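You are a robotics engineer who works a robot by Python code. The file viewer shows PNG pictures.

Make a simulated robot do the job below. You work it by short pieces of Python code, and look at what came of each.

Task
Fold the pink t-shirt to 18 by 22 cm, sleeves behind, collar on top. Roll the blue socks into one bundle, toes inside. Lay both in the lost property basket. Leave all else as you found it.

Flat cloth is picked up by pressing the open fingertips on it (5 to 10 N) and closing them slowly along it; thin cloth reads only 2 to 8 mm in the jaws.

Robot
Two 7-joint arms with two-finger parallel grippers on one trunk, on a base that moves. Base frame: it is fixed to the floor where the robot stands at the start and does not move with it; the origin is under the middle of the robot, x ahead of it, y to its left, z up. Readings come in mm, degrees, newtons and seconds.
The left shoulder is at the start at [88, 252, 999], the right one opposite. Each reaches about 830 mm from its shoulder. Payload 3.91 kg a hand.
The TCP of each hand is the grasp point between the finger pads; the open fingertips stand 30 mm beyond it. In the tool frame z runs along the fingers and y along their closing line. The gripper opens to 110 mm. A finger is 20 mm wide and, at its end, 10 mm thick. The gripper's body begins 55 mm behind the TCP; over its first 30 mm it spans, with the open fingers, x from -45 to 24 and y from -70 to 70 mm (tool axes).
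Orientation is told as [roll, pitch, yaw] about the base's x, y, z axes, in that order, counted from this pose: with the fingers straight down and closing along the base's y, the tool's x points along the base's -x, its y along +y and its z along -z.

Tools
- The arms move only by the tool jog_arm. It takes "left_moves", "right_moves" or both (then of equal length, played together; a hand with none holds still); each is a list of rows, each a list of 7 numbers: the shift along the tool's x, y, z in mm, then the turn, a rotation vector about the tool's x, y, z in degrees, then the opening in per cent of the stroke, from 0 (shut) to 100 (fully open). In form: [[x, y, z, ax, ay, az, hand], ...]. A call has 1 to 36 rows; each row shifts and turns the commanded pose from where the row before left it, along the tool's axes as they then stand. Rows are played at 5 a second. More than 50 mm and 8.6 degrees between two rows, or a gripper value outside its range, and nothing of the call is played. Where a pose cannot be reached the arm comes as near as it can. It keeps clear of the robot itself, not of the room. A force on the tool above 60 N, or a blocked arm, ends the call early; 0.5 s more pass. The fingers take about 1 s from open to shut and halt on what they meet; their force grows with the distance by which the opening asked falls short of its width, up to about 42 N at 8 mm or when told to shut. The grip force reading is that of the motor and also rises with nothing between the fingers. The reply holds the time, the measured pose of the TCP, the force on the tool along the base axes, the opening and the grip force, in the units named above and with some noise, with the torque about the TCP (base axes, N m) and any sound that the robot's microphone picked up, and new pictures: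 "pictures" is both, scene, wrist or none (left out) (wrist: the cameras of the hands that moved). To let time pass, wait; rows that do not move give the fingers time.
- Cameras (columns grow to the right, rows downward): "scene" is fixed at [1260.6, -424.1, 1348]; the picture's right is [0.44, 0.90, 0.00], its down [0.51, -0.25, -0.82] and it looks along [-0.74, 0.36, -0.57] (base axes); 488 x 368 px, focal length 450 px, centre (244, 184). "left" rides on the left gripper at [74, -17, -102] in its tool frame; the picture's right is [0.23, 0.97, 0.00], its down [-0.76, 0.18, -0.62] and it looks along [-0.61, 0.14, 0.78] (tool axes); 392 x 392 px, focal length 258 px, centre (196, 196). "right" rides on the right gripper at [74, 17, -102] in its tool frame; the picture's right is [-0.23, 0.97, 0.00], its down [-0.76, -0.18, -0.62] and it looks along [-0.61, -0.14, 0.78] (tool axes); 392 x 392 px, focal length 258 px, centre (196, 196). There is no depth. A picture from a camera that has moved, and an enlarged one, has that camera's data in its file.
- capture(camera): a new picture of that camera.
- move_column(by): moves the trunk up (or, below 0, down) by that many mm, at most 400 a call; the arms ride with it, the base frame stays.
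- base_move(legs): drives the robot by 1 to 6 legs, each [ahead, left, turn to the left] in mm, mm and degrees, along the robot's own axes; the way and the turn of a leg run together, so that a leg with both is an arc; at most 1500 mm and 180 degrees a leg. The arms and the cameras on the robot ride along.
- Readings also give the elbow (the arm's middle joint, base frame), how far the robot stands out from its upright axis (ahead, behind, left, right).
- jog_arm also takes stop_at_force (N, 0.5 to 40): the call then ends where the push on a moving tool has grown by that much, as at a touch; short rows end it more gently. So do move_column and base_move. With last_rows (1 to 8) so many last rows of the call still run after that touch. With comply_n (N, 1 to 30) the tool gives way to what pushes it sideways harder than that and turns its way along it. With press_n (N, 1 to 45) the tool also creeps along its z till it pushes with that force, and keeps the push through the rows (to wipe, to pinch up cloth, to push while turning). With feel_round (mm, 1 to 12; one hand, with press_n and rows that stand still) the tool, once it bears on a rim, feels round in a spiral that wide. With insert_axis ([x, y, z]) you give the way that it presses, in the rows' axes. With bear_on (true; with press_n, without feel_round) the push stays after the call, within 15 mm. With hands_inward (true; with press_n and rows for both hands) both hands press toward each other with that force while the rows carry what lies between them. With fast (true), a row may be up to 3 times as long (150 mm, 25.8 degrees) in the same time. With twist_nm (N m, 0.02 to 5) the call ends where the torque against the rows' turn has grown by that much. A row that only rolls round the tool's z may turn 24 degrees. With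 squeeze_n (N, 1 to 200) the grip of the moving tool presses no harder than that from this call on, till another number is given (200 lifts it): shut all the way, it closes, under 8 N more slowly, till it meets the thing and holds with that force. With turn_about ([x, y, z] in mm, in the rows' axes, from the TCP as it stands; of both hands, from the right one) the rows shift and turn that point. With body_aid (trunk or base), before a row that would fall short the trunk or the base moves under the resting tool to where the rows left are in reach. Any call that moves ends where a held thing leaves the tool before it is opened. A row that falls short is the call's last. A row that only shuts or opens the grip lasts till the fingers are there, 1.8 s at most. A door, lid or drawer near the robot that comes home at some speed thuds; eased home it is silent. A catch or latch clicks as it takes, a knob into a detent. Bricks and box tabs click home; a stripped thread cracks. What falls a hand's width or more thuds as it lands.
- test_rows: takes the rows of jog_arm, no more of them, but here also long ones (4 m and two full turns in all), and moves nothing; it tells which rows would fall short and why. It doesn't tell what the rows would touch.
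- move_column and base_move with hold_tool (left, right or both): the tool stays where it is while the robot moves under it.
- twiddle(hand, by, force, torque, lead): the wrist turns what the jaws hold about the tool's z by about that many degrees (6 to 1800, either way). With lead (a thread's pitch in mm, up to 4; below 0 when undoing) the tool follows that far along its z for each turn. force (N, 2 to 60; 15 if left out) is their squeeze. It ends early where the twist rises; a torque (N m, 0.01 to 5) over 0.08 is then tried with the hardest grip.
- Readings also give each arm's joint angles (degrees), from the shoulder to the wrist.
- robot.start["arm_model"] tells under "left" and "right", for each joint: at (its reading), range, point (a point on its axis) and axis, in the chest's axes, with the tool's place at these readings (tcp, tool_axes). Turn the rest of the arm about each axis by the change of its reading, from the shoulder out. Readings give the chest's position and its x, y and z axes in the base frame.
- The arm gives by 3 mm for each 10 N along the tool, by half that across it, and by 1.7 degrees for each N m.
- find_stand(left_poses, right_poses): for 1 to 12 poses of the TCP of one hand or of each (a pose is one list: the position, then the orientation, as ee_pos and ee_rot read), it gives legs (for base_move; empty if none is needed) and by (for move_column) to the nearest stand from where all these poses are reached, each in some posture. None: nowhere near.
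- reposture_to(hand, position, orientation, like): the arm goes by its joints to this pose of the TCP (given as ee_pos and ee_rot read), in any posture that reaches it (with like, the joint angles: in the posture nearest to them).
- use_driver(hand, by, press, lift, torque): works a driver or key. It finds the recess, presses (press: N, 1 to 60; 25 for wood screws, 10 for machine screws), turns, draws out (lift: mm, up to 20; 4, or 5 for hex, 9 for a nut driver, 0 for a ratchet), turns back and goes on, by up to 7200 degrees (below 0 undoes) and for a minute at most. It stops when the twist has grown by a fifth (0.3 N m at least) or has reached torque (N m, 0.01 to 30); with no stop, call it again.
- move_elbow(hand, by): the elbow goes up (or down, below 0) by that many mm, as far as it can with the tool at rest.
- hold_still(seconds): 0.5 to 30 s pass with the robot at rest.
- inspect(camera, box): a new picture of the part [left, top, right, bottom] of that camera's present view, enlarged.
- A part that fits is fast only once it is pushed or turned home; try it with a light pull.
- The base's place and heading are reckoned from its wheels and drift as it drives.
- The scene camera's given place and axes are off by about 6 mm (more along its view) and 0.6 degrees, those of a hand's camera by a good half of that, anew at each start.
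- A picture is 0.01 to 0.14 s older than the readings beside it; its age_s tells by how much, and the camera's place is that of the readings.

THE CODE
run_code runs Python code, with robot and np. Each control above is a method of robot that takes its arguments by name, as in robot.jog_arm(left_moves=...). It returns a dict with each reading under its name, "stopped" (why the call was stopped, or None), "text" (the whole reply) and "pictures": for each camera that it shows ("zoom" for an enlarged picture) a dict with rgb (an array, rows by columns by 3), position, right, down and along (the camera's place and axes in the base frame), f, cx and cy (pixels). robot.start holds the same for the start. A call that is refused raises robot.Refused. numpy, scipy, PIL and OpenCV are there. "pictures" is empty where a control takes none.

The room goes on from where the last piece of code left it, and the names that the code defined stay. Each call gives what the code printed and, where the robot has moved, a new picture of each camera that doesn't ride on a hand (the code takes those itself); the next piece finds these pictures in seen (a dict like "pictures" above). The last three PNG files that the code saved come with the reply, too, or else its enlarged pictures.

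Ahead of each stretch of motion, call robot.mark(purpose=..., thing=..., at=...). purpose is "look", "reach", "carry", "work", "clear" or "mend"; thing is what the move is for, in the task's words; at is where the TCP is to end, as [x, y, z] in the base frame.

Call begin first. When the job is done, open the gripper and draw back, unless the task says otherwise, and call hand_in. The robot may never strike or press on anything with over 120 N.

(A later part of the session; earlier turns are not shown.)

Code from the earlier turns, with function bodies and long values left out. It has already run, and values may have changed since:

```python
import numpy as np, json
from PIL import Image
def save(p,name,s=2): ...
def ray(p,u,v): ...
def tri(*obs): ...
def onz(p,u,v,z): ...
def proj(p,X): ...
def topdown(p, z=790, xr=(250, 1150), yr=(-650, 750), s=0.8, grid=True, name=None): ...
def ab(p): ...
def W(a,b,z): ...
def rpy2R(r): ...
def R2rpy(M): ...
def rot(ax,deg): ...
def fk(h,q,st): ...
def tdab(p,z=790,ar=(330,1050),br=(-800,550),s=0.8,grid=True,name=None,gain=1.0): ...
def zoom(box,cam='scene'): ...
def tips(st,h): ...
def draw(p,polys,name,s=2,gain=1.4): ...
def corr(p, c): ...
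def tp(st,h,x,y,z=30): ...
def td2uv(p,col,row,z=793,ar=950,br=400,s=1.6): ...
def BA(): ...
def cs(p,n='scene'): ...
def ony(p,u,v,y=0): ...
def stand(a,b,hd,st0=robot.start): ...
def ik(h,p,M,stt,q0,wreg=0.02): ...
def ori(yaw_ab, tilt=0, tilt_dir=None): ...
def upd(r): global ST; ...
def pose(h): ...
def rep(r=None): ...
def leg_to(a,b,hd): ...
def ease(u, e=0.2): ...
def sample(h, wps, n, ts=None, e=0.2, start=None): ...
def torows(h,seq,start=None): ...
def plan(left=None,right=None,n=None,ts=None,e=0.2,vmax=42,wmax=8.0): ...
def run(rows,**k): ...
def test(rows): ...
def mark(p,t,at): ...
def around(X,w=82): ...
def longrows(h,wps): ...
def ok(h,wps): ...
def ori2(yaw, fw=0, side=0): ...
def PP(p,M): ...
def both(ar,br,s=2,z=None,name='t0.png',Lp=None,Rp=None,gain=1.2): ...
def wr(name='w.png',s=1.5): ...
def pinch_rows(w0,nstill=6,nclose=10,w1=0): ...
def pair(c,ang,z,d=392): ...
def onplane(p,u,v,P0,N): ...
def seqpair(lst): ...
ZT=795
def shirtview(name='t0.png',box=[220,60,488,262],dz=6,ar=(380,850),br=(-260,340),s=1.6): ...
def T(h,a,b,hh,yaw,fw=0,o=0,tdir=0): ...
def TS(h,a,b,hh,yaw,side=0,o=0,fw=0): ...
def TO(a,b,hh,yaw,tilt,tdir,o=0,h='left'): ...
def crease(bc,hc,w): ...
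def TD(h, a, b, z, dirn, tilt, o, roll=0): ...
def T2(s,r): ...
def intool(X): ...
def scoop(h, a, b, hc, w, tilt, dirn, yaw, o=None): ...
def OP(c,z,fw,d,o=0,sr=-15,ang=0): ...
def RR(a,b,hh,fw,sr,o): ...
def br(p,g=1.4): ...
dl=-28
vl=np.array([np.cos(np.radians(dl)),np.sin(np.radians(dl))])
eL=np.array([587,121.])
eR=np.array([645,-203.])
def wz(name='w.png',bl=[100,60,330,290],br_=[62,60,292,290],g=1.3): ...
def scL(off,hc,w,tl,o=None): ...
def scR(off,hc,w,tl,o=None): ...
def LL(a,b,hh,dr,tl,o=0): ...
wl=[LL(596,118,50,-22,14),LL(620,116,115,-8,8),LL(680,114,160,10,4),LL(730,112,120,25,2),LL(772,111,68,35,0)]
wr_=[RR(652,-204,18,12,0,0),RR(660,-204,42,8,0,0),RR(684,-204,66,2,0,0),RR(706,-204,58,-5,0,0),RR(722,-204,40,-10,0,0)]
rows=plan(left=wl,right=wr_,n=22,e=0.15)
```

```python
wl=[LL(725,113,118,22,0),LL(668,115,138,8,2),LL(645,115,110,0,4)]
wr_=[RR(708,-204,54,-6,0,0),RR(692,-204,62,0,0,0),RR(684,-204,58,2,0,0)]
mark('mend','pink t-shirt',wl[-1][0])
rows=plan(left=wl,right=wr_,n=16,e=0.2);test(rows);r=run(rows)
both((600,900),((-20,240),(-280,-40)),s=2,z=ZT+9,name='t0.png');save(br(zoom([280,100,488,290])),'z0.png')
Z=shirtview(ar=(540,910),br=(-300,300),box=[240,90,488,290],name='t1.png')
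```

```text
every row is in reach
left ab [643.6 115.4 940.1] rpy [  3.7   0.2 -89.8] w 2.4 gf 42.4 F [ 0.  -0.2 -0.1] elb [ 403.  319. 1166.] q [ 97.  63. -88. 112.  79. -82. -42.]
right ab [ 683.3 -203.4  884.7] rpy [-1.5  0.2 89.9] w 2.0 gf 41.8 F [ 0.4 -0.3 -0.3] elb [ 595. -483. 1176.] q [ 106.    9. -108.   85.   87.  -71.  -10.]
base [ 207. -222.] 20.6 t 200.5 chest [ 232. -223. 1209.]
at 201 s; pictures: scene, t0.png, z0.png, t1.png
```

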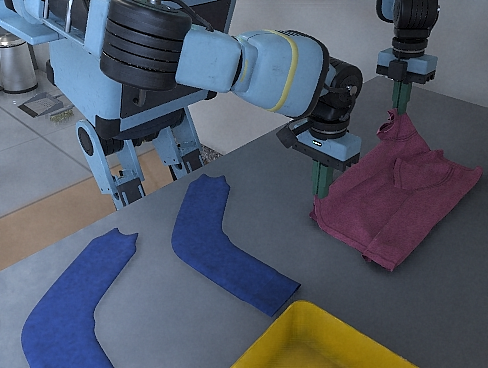

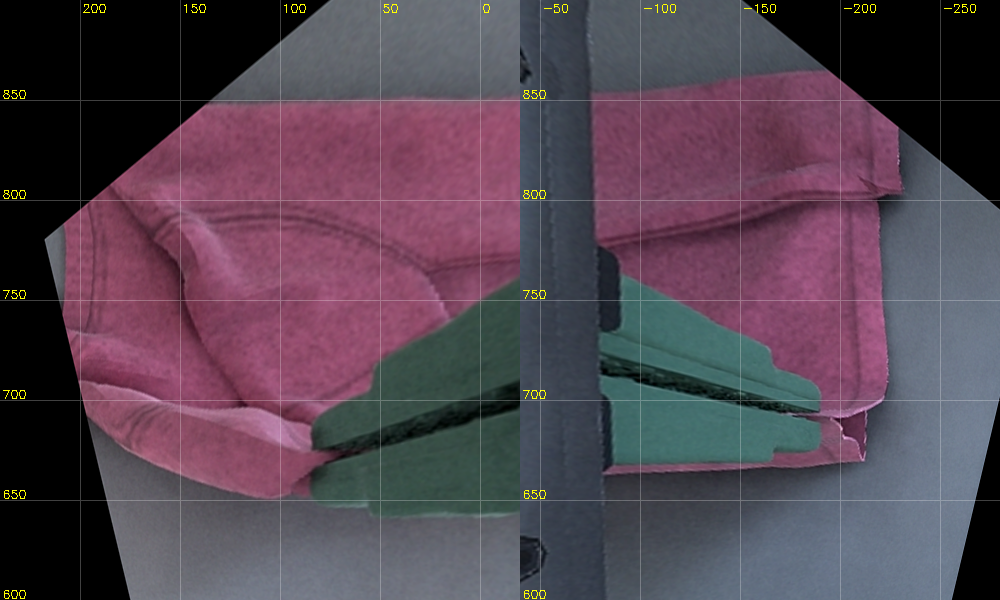

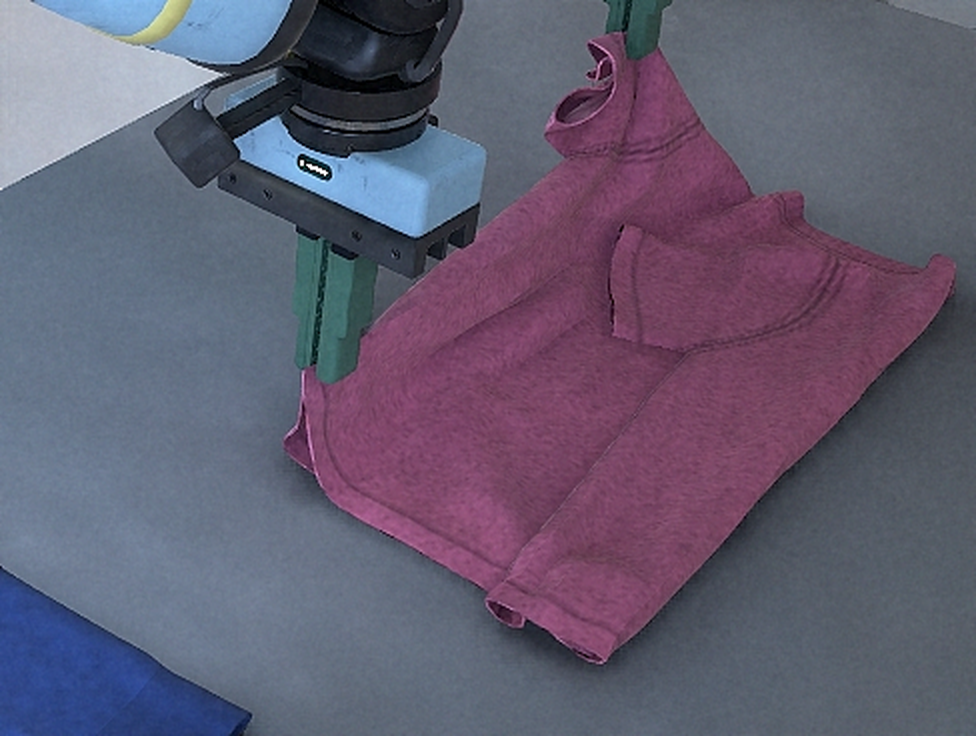

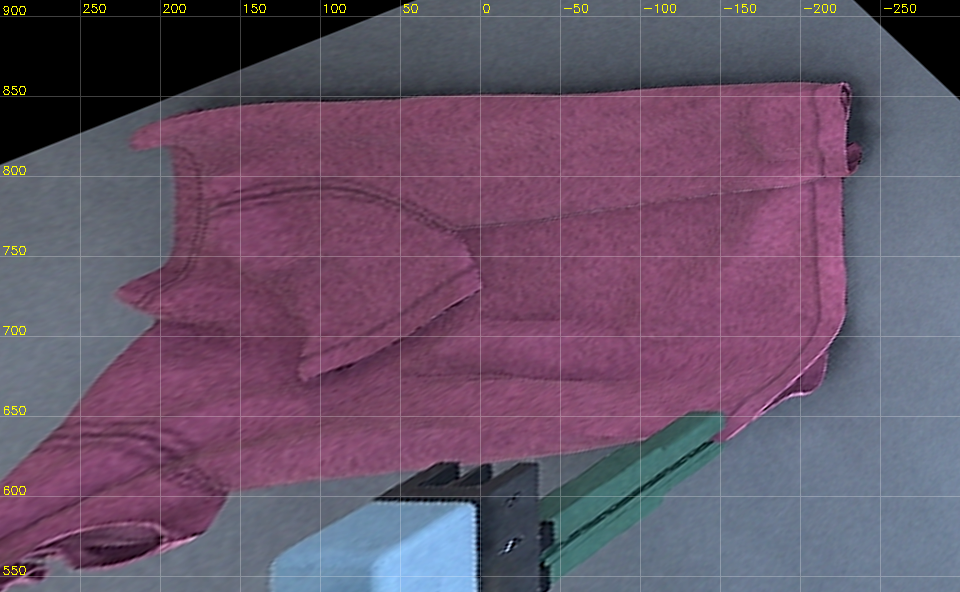

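```python
wl=[LL(672,115,98,8,2),LL(715,114,72,20,0),LL(752,113,42,32,0)]
wr_=[RR(698,-204,52,-2,0,0),RR(718,-204,40,-8,0,0),RR(735,-204,24,-14,0,0)]
mark('work','pink t-shirt',wl[-1][0])
rows=plan(left=wl,right=wr_,n=14,e=0.2);test(rows);r=run(rows)
both((600,900),((-20,240),(-280,-40)),s=2,z=ZT+9,name='t0.png');save(br(zoom([280,100,488,290])),'z0.png')
Z=shirtview(ar=(540,910),br=(-300,300),box=[240,90,488,290],name='t1.png',dz=12)
```

```text
every row is in reach
left ab [751.2 113.  872. ] rpy [  0.3  -0.1 -58.2] w 2.4 gf 41.8 F [-0.3  0.2 -0.1] elb [ 481.  248. 1130.] q [ 93.  44. -88.  78.  80. -78. -26.]
right ab [ 742.  -204.5  849.9] rpy [13.8 -0.4 90. ] w 2.0 gf 41.9 F [ 0.2 -0.6 -0.9] elb [ 581. -417. 1125.] q [  97.   -2. -102.   45.  100.  -81.  -41.]
base [ 207. -222.] 20.6 t 203.9 chest [ 232. -223. 1209.]
at 204 s; pictures: scene, t0.png, z0.png, t1.png
```

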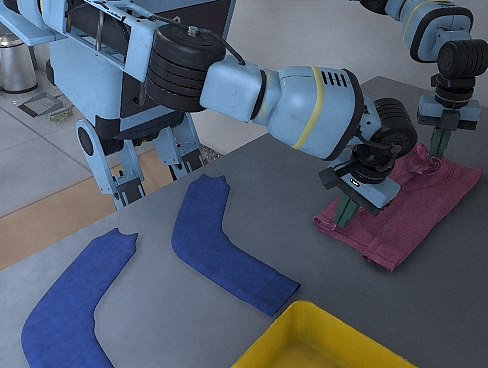

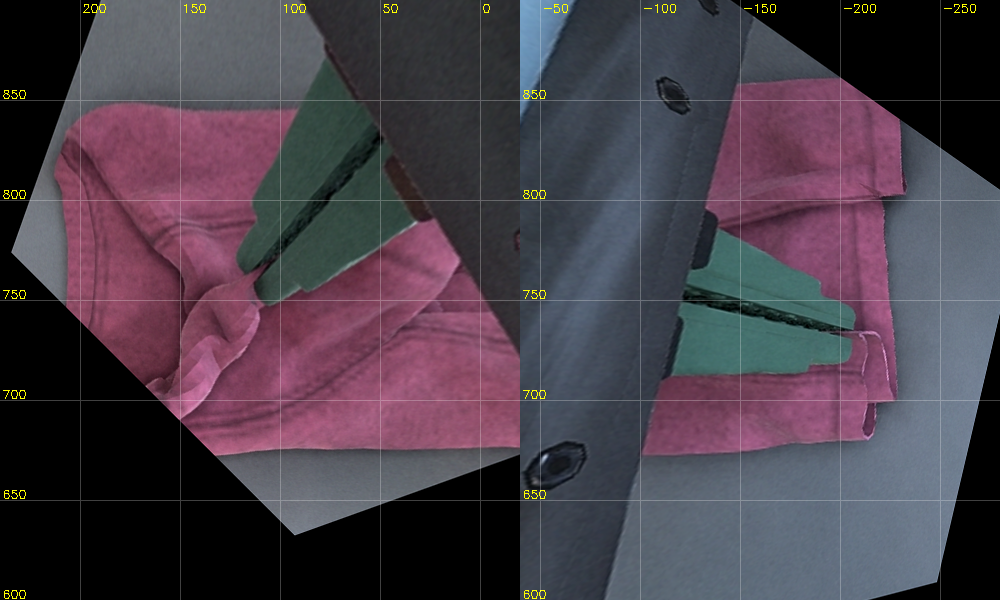

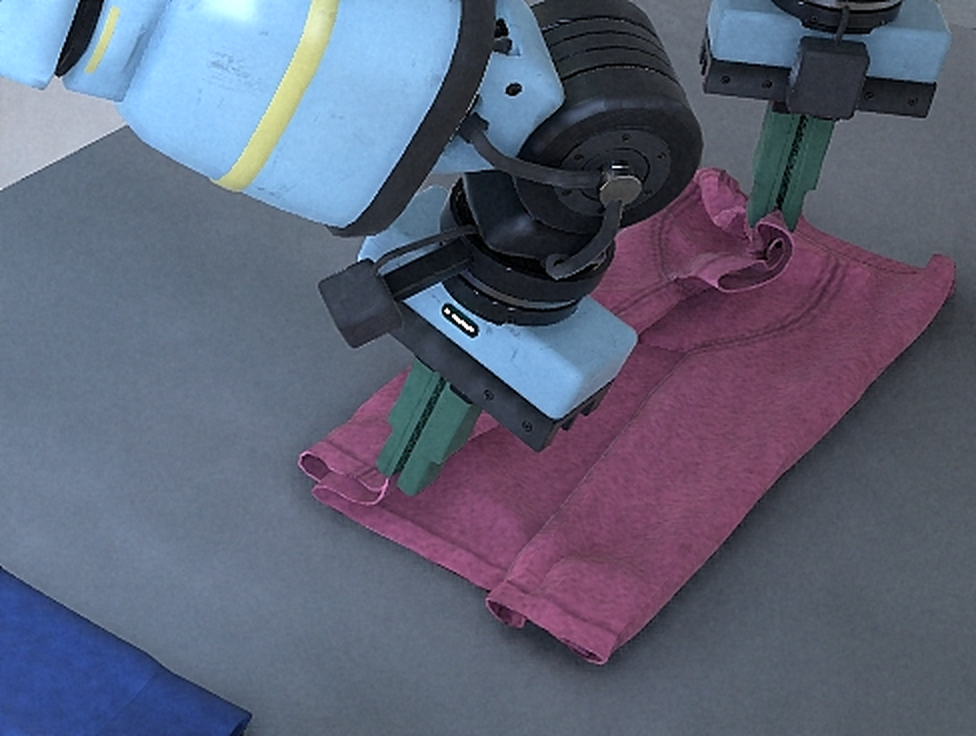

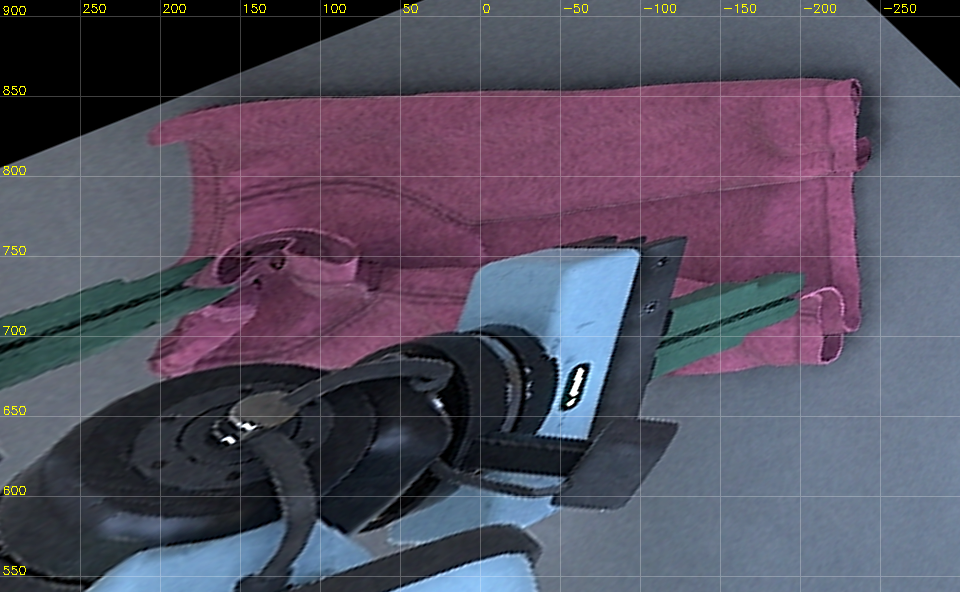

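```python
wl=[LL(777,108,20,32,-10),LL(783,110,20,32,-10,26),LL(800,120,38,32,-6,32),LL(790,120,110,20,0,46)]
wr_=[RR(741,-204,12,-14,0,0),RR(745,-204,12,-14,0,22),RR(756,-204,28,-8,0,28),RR(735,-225,105,0,5,46)]
mark('clear','pink t-shirt',wl[-1][0])
rows=plan(left=wl,right=wr_,n=17,ts=[5,9,12,17],e=0.08);test(rows);r=run(rows)
wr();save(br(zoom([280,100,488,290])),'z0.png')
Z=shirtview(ar=(540,910),br=(-300,300),box=[240,90,488,290],name='t1.png',dz=12)
```

```text
every row is in reach
left ab [790.4 119.9 939.6] rpy [ -0.1   0.  -69.8] w 45.2 gf 0.1 F [-0.1  0.1 -0.4] elb [ 504.  230. 1160.] q [100.  39. -87.  68.  84. -85. -43.]
right ab [ 734.7 -227.1  932.7] rpy [ 0.  -4.9 90.3] w 44.5 gf 0.0 F [ 0.3 -0.2 -0.5] elb [ 594. -508. 1193.] q [ 108.   14. -104.   79.   94.  -72.  -23.]
base [ 207. -222.] 20.6 t 207.8 chest [ 232. -223. 1210.]
at 208 s; pictures: scene, w.png, z0.png, t1.png
```

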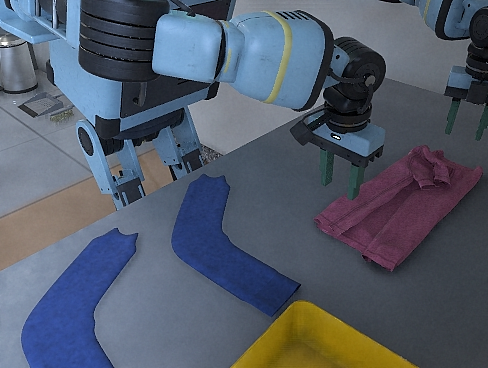

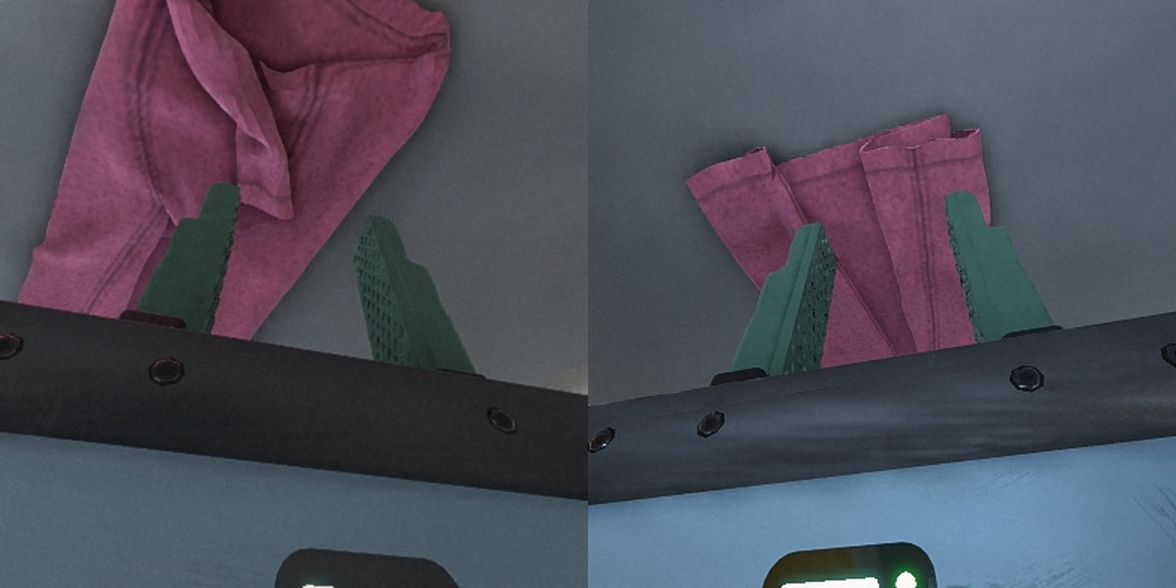

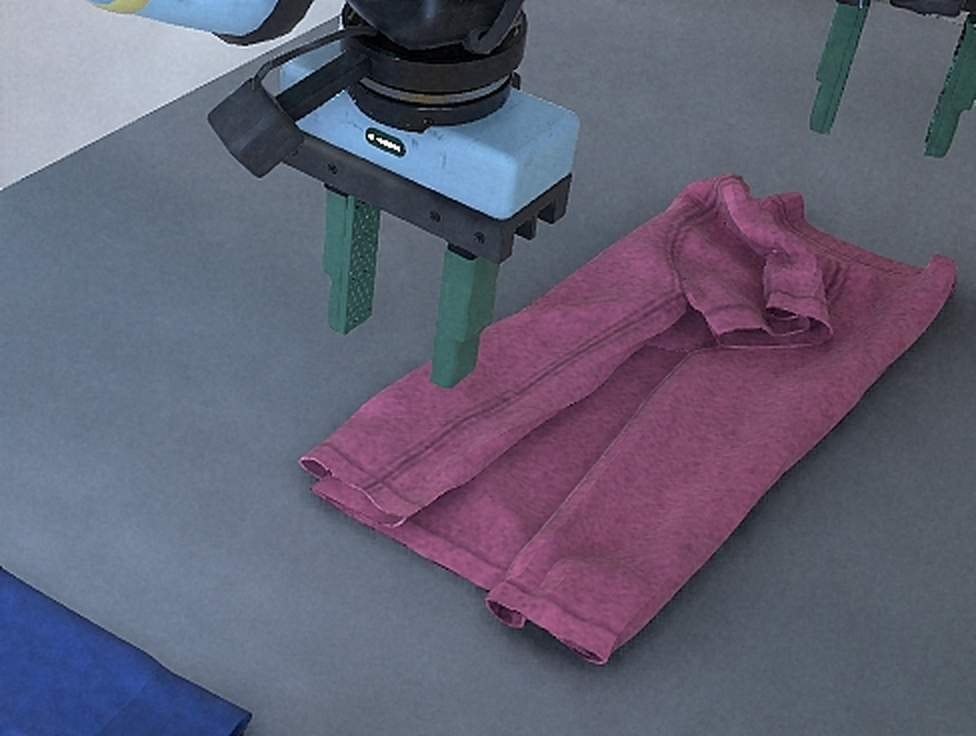

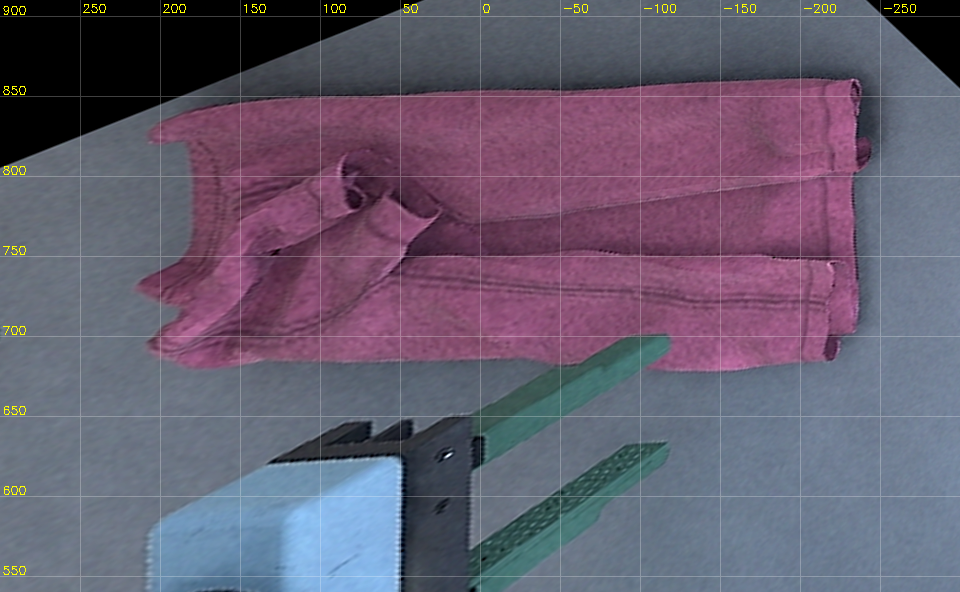

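```python
mark('reach','pink t-shirt',W(773,-190,830))
wl=[TO(780,-40,105,-35,0,0,48),TO(773,-190,42,0,0,0,49)]
wr_=[RR(660,-390,150,5,3,50),RR(620,-470,170,10,0,60)]
rows=plan(left=wl,right=wr_,vmax=36);test(rows);r=run(rows)
L4=robot.capture(camera='left')['pictures']['left']
tdab(cs(L4,'left'),z=ZT+7,ar=(660,890),br=(-290,-70),s=3.5,name='t1.png',gain=1.2)
save(br(around(W(773,-210,810),110)),'z0.png')
```

```text
every row is in reach
left ab [ 773.4 -190.   872.4] rpy [-0.2  0.4  0.1] w 48.3 gf 0.0 F [0.  0.1 0. ] elb [ 561.   27. 1112.] q [ 93.   2. -88.  55.  76. -82.  51.]
right ab [ 615.  -469.7  996.9] rpy [-9.9 -0.2 90. ] w 60.5 gf 0.1 F [ 0.2 -0.1 -0.3] elb [ 453. -746. 1236.] q [ 123.   62. -109.  131.   80.  -77.  -18.]
base [ 207. -222.] 20.6 t 210.8 chest [ 232. -223. 1210.]
at 211 s; pictures: scene, t1.png, z0.png
```

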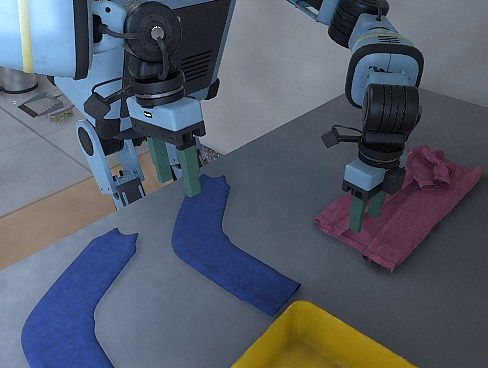

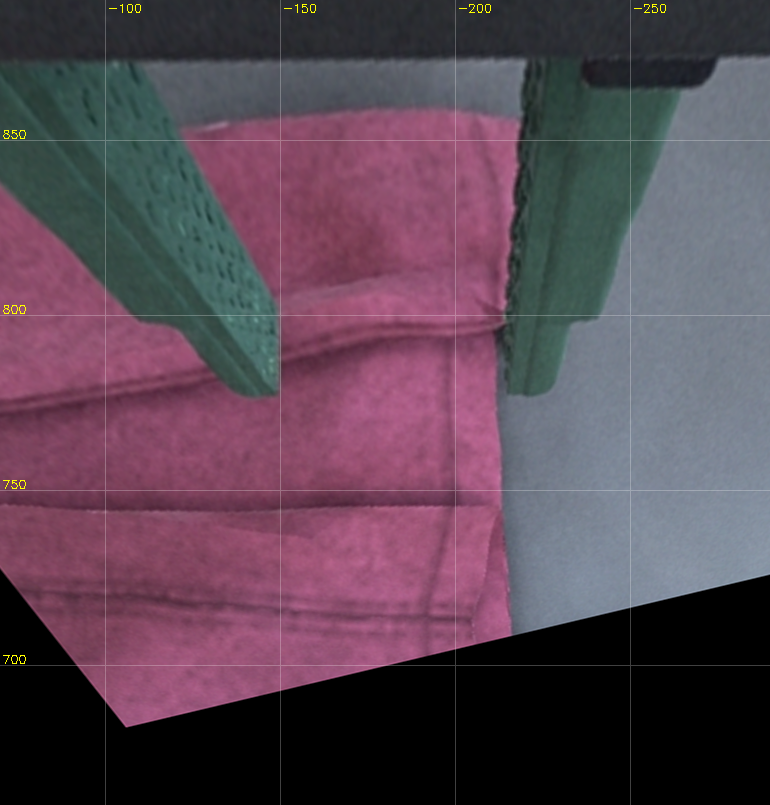

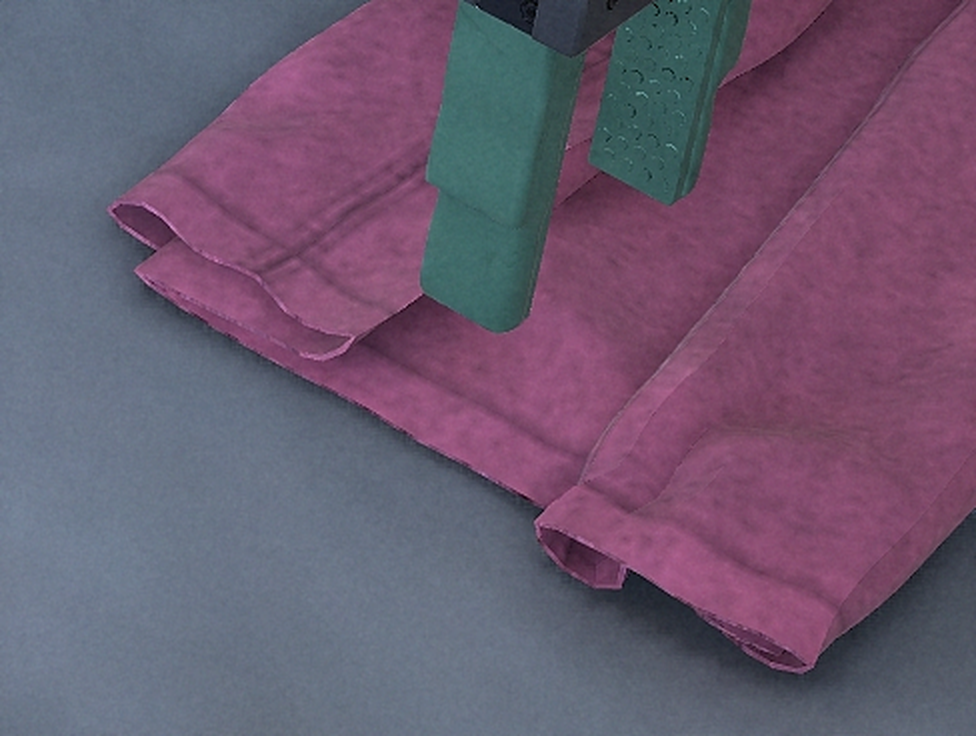

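```python
gL=np.array([766,-172.])
r=run(plan(left=[(W(767,-174,850),ori(0),49),(W(*gL,834),ori(0),49)],vmax=16))
mark('work','pink t-shirt',W(*gL,829))
r=run({'left_moves':pinch_rows(49,5,10)+[[0]*7]},press_n=7)
save(br(zoom([60,30,330,300],'left')),'z1.png')
Z=shirtview(ar=(540,910),br=(-300,300),box=[240,90,488,290],name='t1.png',dz=10);save(br(Z),'z0.png')
```

```text
left ab [ 765.8 -172.1  834.7] rpy [-0.1 -0.3  0. ] w 48.3 gf 0.1 F [-0.3  0.1 -0.1] elb [ 554.   44. 1092.] q [ 89.   5. -89.  57.  74. -79.  51.]
right ab [ 615.  -469.8  996.8] rpy [-9.9 -0.2 90. ] w 60.5 gf 0.1 F [ 0.3 -0.2 -0.2] elb [ 453. -746. 1236.] q [ 122.   62. -109.  131.   80.  -77.  -18.]
base [ 207. -222.] 20.6 t 211.9 chest [ 232. -223. 1210.]
left ab [ 766.3 -172.5  829.9] rpy [-0.  -0.4  0. ] w 5.3 gf 9.8 F [0.4 0.3 7.5] elb [ 553.   41. 1089.] q [ 89.   5. -89.  56.  73. -78.  51.]
right ab [ 614.6 -469.8  997. ] rpy [-9.9 -0.2 90. ] w 60.5 gf 0.1 F [ 0.3 -0.1  0.2] elb [ 453. -746. 1236.] q [ 122.   62. -109.  131.   80.  -77.  -18.]
base [ 207. -222.] 20.6 t 220.7 chest [ 231. -223. 1210.]
at 221 s; pictures: scene, z1.png, t1.png, z0.png
```

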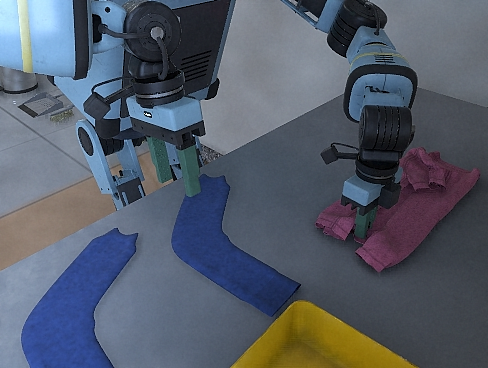

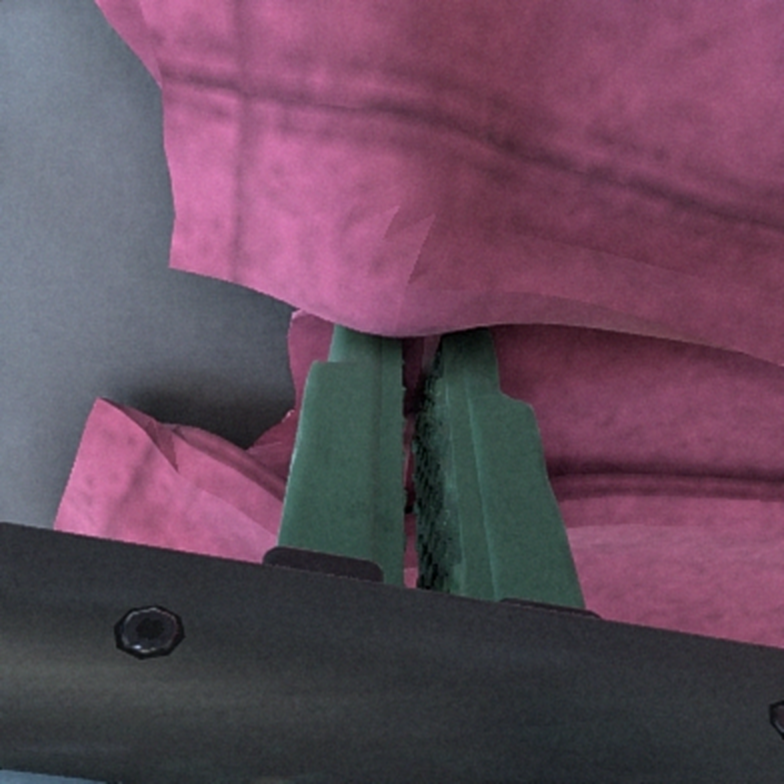

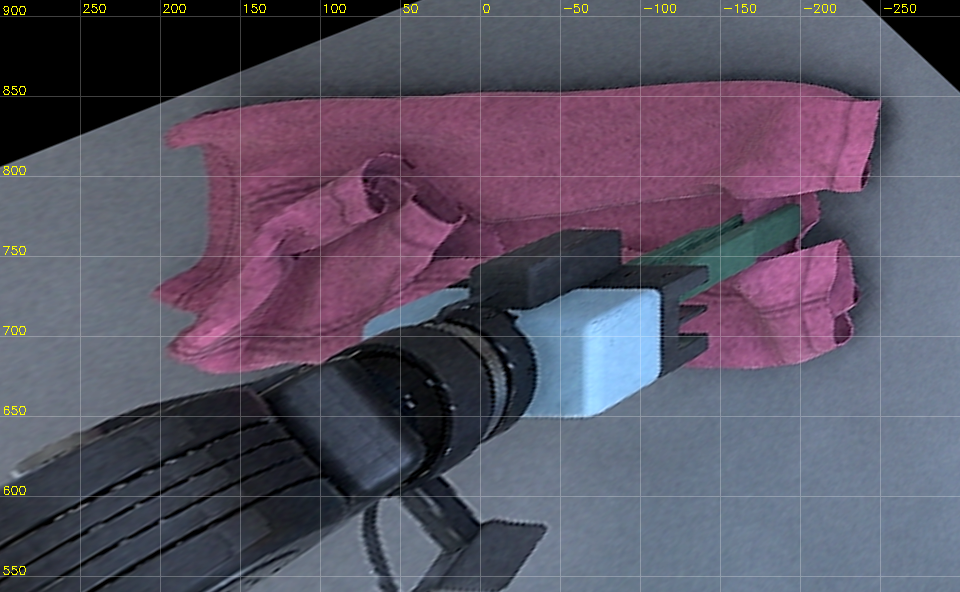

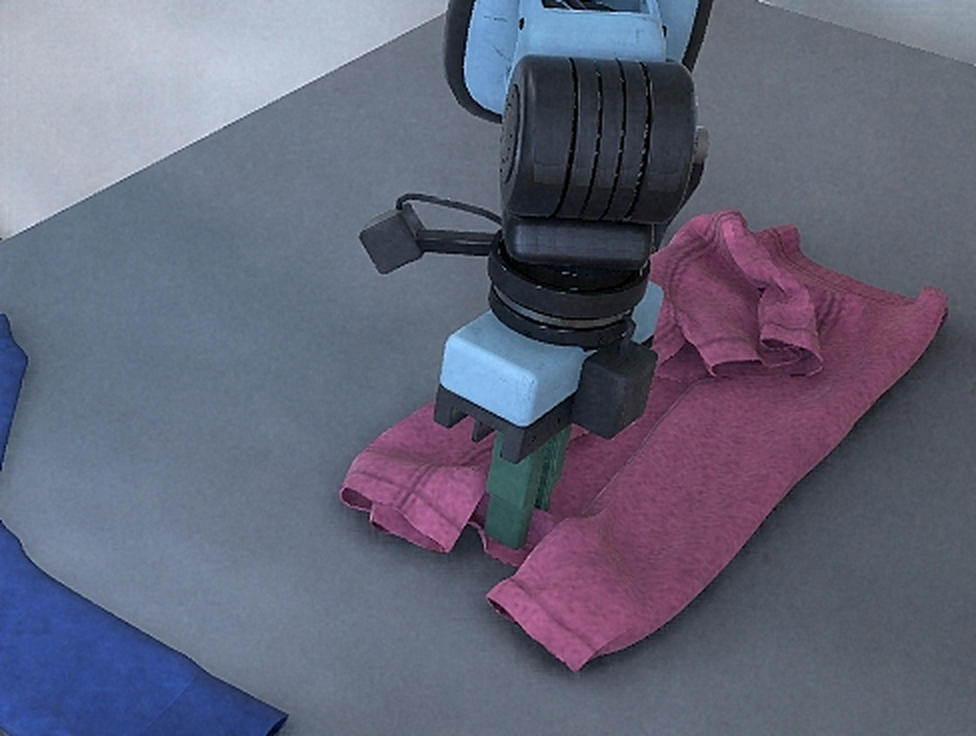

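```python
wl=[TS('left',766,-164,38,0),TS('left',766,-105,108,0,-3),TS('left',765,-22,163,0,-10),TS('left',764,20,150,0,-16),TS('left',763,80,100,0,-26),TS('left',762,132,48,0,-34)]
mark('work','pink t-shirt',wl[-1][0])
rows=plan(left=wl,vmax=20,e=0.12);rows['left_moves']=[[0]*7]*1+rows['left_moves'];t=test(rows)
r=run(rows)
save(br(robot.capture(camera='left')['pictures']['left'],1.2),'z1.png')
Z=shirtview(box=[320,100,488,227],ar=(620,900),br=(-70,290),s=2.6,dz=14);save(br(Z),'z0.png')
```

```text
every row is in reach
left ab [761.9 149.8 870.1] rpy [-33.9   0.1   0. ] w 5.3 gf 9.1 F [-0.  -0.4 -0.1] elb [ 460.  254. 1089.] q [ 80.  45. -66.  55. 106. -79.  -1.]
right ab [ 615.  -469.7  996.8] rpy [-9.9 -0.2 90. ] w 60.5 gf 0.0 F [ 0.4 -0.3 -0.4] elb [ 454. -745. 1242.] q [ 125.   62. -112.  131.   81.  -76.  -17.]
base [ 207. -222.] 20.6 t 226.8 chest [ 232. -223. 1210.]
at 227 s; pictures: scene, z1.png, t0.png, z0.png
```

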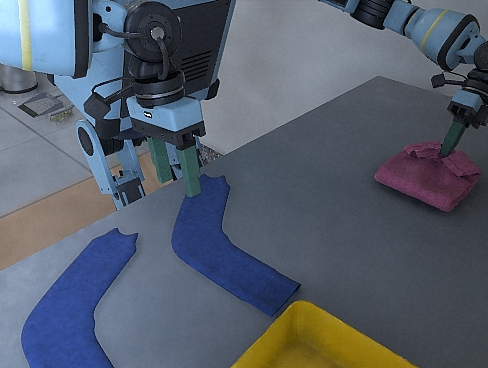

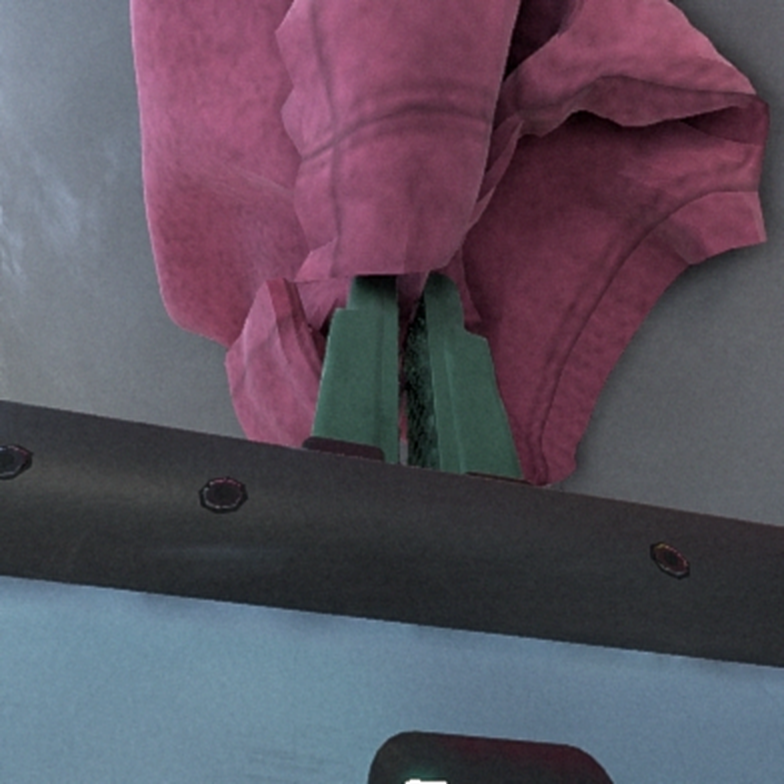

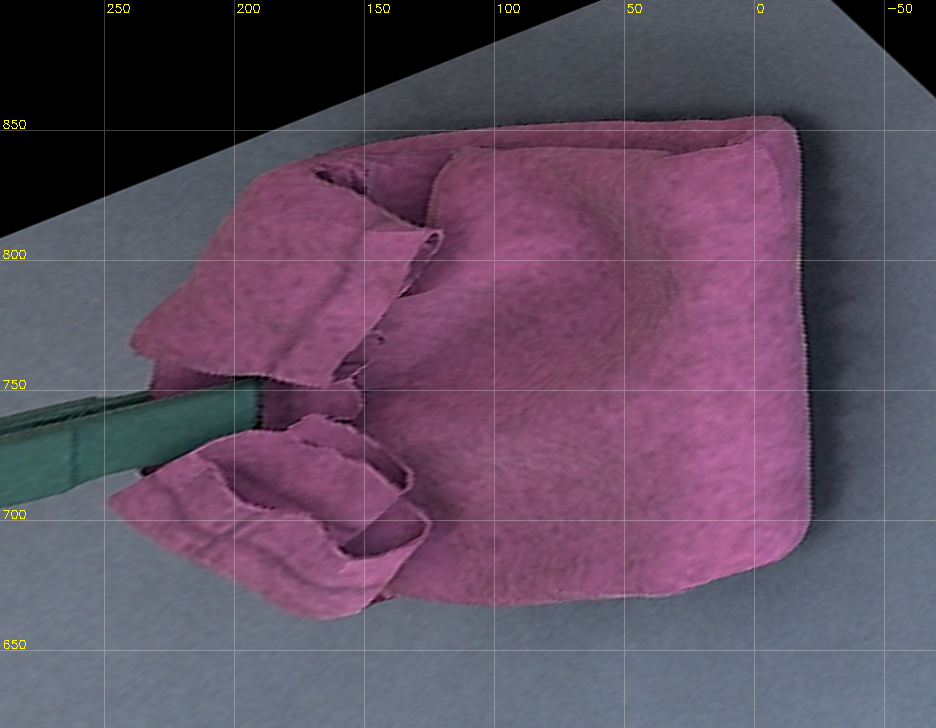

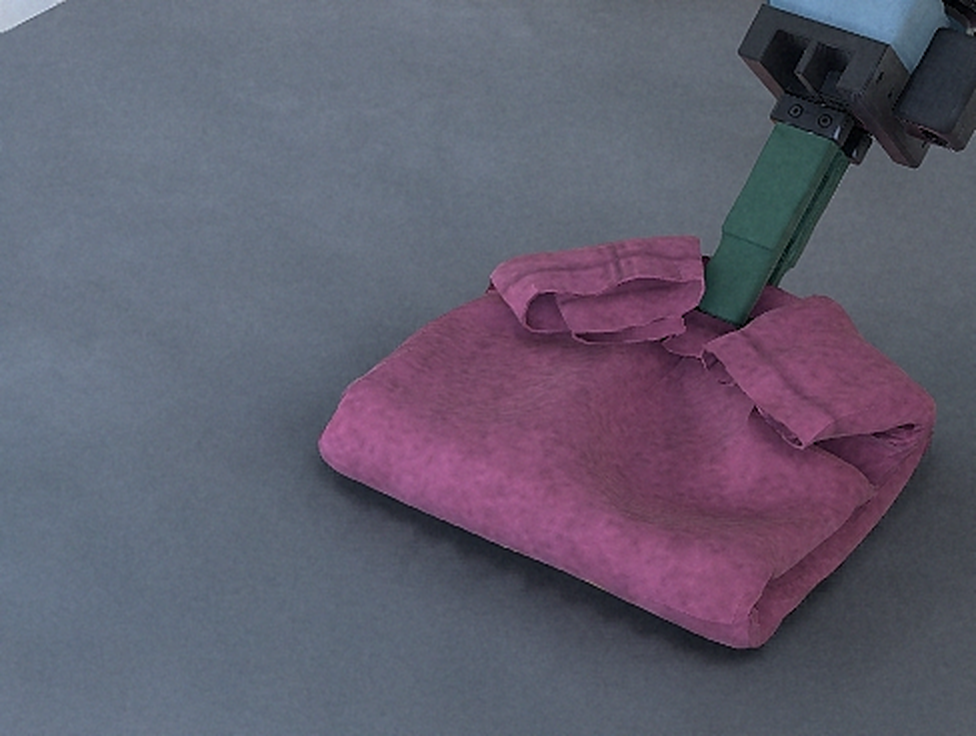

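```python
mark('clear','pink t-shirt',W(762,190,940))
wl=[TS('left',762,135,44,0,-34,26),TS('left',762,160,75,0,-30,36),TS('left',762,150,120,20,-15,60)]
r=run(plan(left=wl,n=10,ts=[3,6,10],e=0.1))
mark('reach','pink t-shirt',W(766,75,845))
wl=[TO(765,95,100,70,0,0,95),TO(766,75,55,90,0,0,104)]
rows=plan(left=wl);test(rows);r=run(rows)
fin=[TO(766,75,12,90,0,0,104),TO(690,-70,12,0,0,0,104)]
test({'left_moves':torows('left',fin)})
save(br(robot.capture(camera='left')['pictures']['left'],1.2),'z1.png')
Z=shirtview(box=[320,100,488,227],ar=(620,900),br=(-70,290),s=2.6,dz=14);save(br(Z),'z0.png')
```

```text
left ab [762.3 157.5 949.2] rpy [-14.1   5.1  19.4] w 59.7 gf 0.1 F [-0.1 -0.4  0. ] elb [ 461.  273. 1141.] q [ 92.  49. -74.  71.  93. -85.  37.]
right ab [ 615.  -469.7  996.8] rpy [-9.9 -0.2 90. ] w 60.5 gf 0.1 F [ 0.5 -0.6 -0.1] elb [ 454. -745. 1241.] q [ 125.   62. -112.  131.   81.  -76.  -17.]
base [ 207. -222.] 20.6 t 229.7 chest [ 232. -223. 1209.]
every row is in reach
left ab [765.9  75.1 884.7] rpy [ 0.1  0.1 90. ] w 104.7 gf 0.2 F [0.  0.  0.1] elb [ 497.  221. 1112.] q [ 89.  38. -79.  75.  75. -84. 124.]
right ab [ 615.1 -469.9  996.8] rpy [-9.9 -0.2 90. ] w 60.5 gf 0.1 F [ 0.5 -0.2  0.2] elb [ 453. -744. 1242.] q [ 125.   61. -112.  131.   81.  -76.  -17.]
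base [ 207. -222.] 20.6 t 232.7 chest [ 232. -223. 1210.]
every row is in reach
at 233 s; pictures: scene, z1.png, t0.png, z0.png
```

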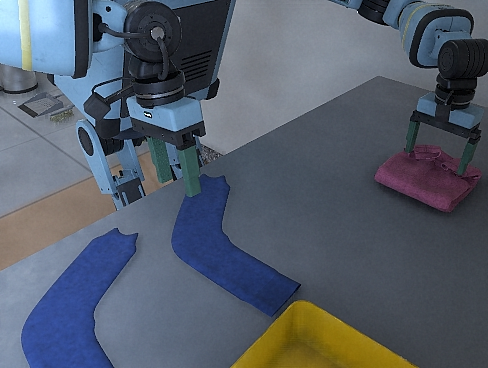

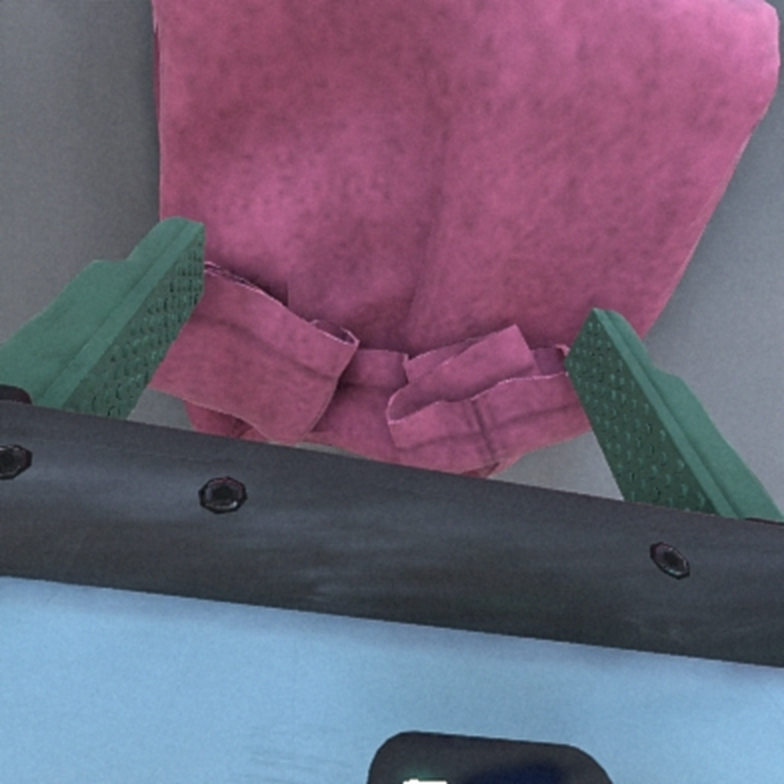

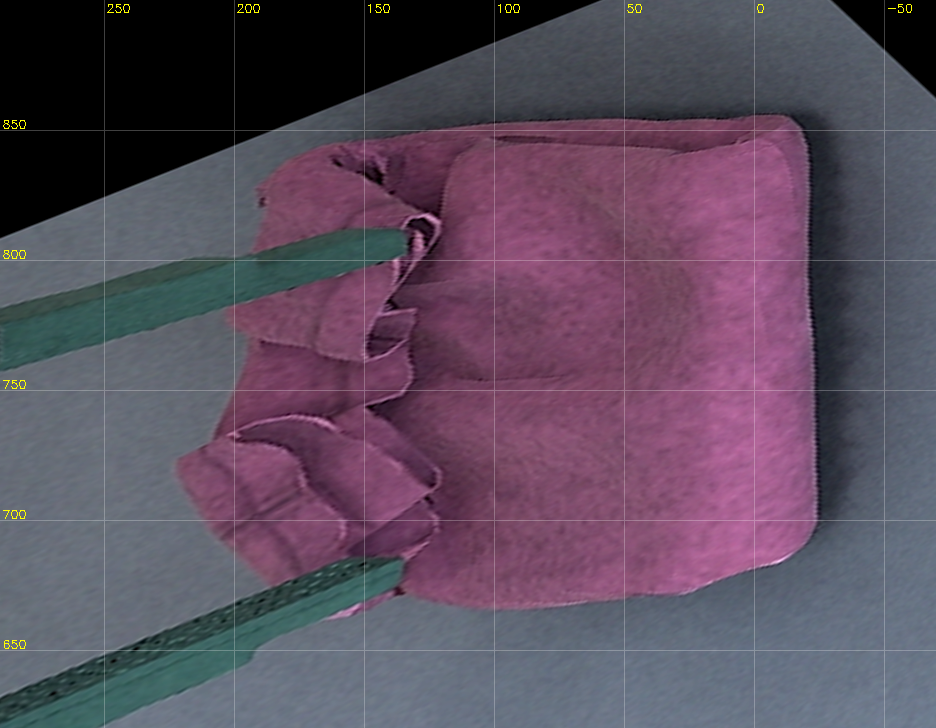

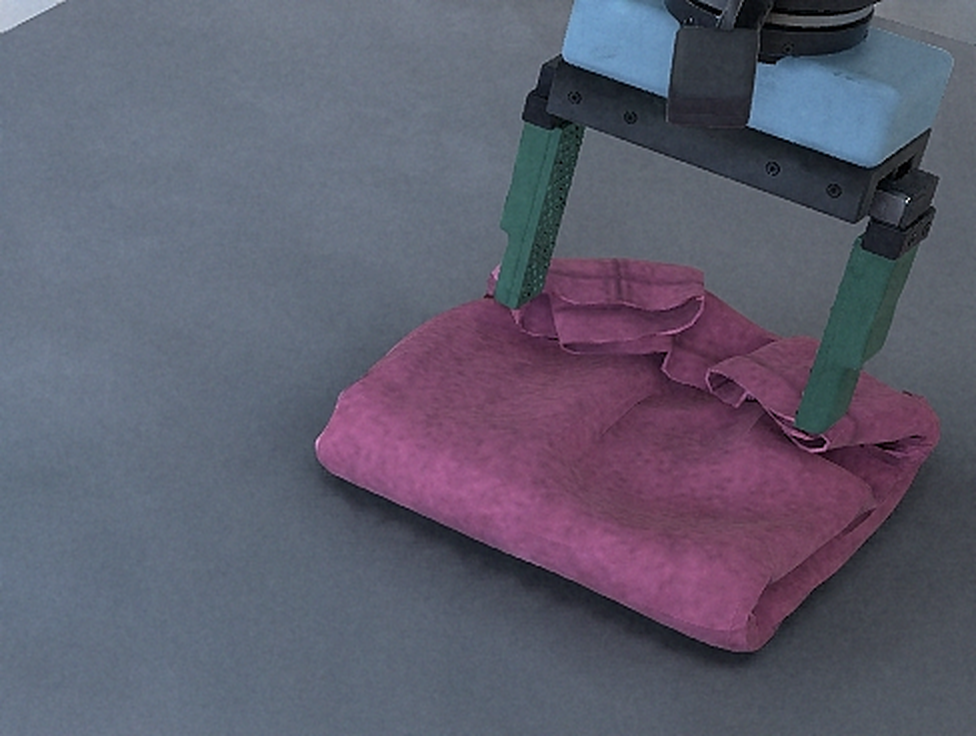

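```python
mark('work','pink t-shirt',W(685,-70,842))
r=run(plan(left=[TO(766,60,35,90,0,0,104),TO(766,58,16,90,0,0,104)],vmax=12),stop_at_force=2.5)
r=run({'left_moves':[[0,0,0,0,0,0,104/1.1]]*4},press_n=3)
save(br(zoom([320,100,488,227])),'z1.png')
p0,M0=pose('left');z0=p0[2]
rows=plan(left=[(W(685,-70,z0),ori(0),104)],n=20,e=0.2)
for rw in rows['left_moves']: rw[2]=0
r=run(rows,press_n=3)
Z=shirtview(box=[270,110,438,237],ar=(560,900),br=(-250,110),s=2.6,dz=14);save(br(Z),'z0.png')
```

```text
left ab [765.3  57.8 846.4] rpy [ 0.  -0.3 89.9] w 104.7 gf 0.1 F [ 0.1 -0.1  0.6] elb [ 503.  207. 1097.] q [ 87.  35. -82.  72.  74. -80. 125.]
right ab [ 615.  -469.8  996.8] rpy [-9.9 -0.2 90. ] w 60.5 gf 0.0 F [ 0.3 -0.2  0. ] elb [ 454. -745. 1241.] q [ 125.   62. -112.  131.   81.  -76.  -17.]
base [ 207. -222.] 20.6 t 235.3 chest [ 232. -223. 1209.]
left ab [765.4  57.9 842.8] rpy [-0.2  0.  89.9] w 101.7 gf 0.0 F [-0.4 -0.1  1. ] elb [ 502.  207. 1095.] q [ 86.  35. -82.  72.  74. -80. 125.]
right ab [ 614.9 -469.8  996.8] rpy [-9.9 -0.2 90. ] w 60.5 gf 0.0 F [ 0.4 -0.4 -0.1] elb [ 454. -745. 1241.] q [ 125.   62. -112.  131.   81.  -76.  -17.]
base [ 207. -222.] 20.6 t 237.4 chest [ 232. -223. 1209.]
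left ab [685.  -70.2 839.8] rpy [ 0.2  0.1 -0.3] w 103.7 gf 0.0 F [-0.4  0.9  2.7] elb [ 515.  180. 1087.] q [ 87.  30. -89.  92.  70. -81.  61.]
right ab [ 614.9 -469.8  996.9] rpy [-9.9 -0.2 90. ] w 60.5 gf 0.0 F [ 0.4 -0.4  0.2] elb [ 454. -745. 1241.] q [ 125.   62. -112.  131.   81.  -76.  -17.]
base [ 207. -222.] 20.6 t 243.2 chest [ 232. -223. 1209.]
at 244 s; pictures: scene, z1.png, t0.png, z0.png
```

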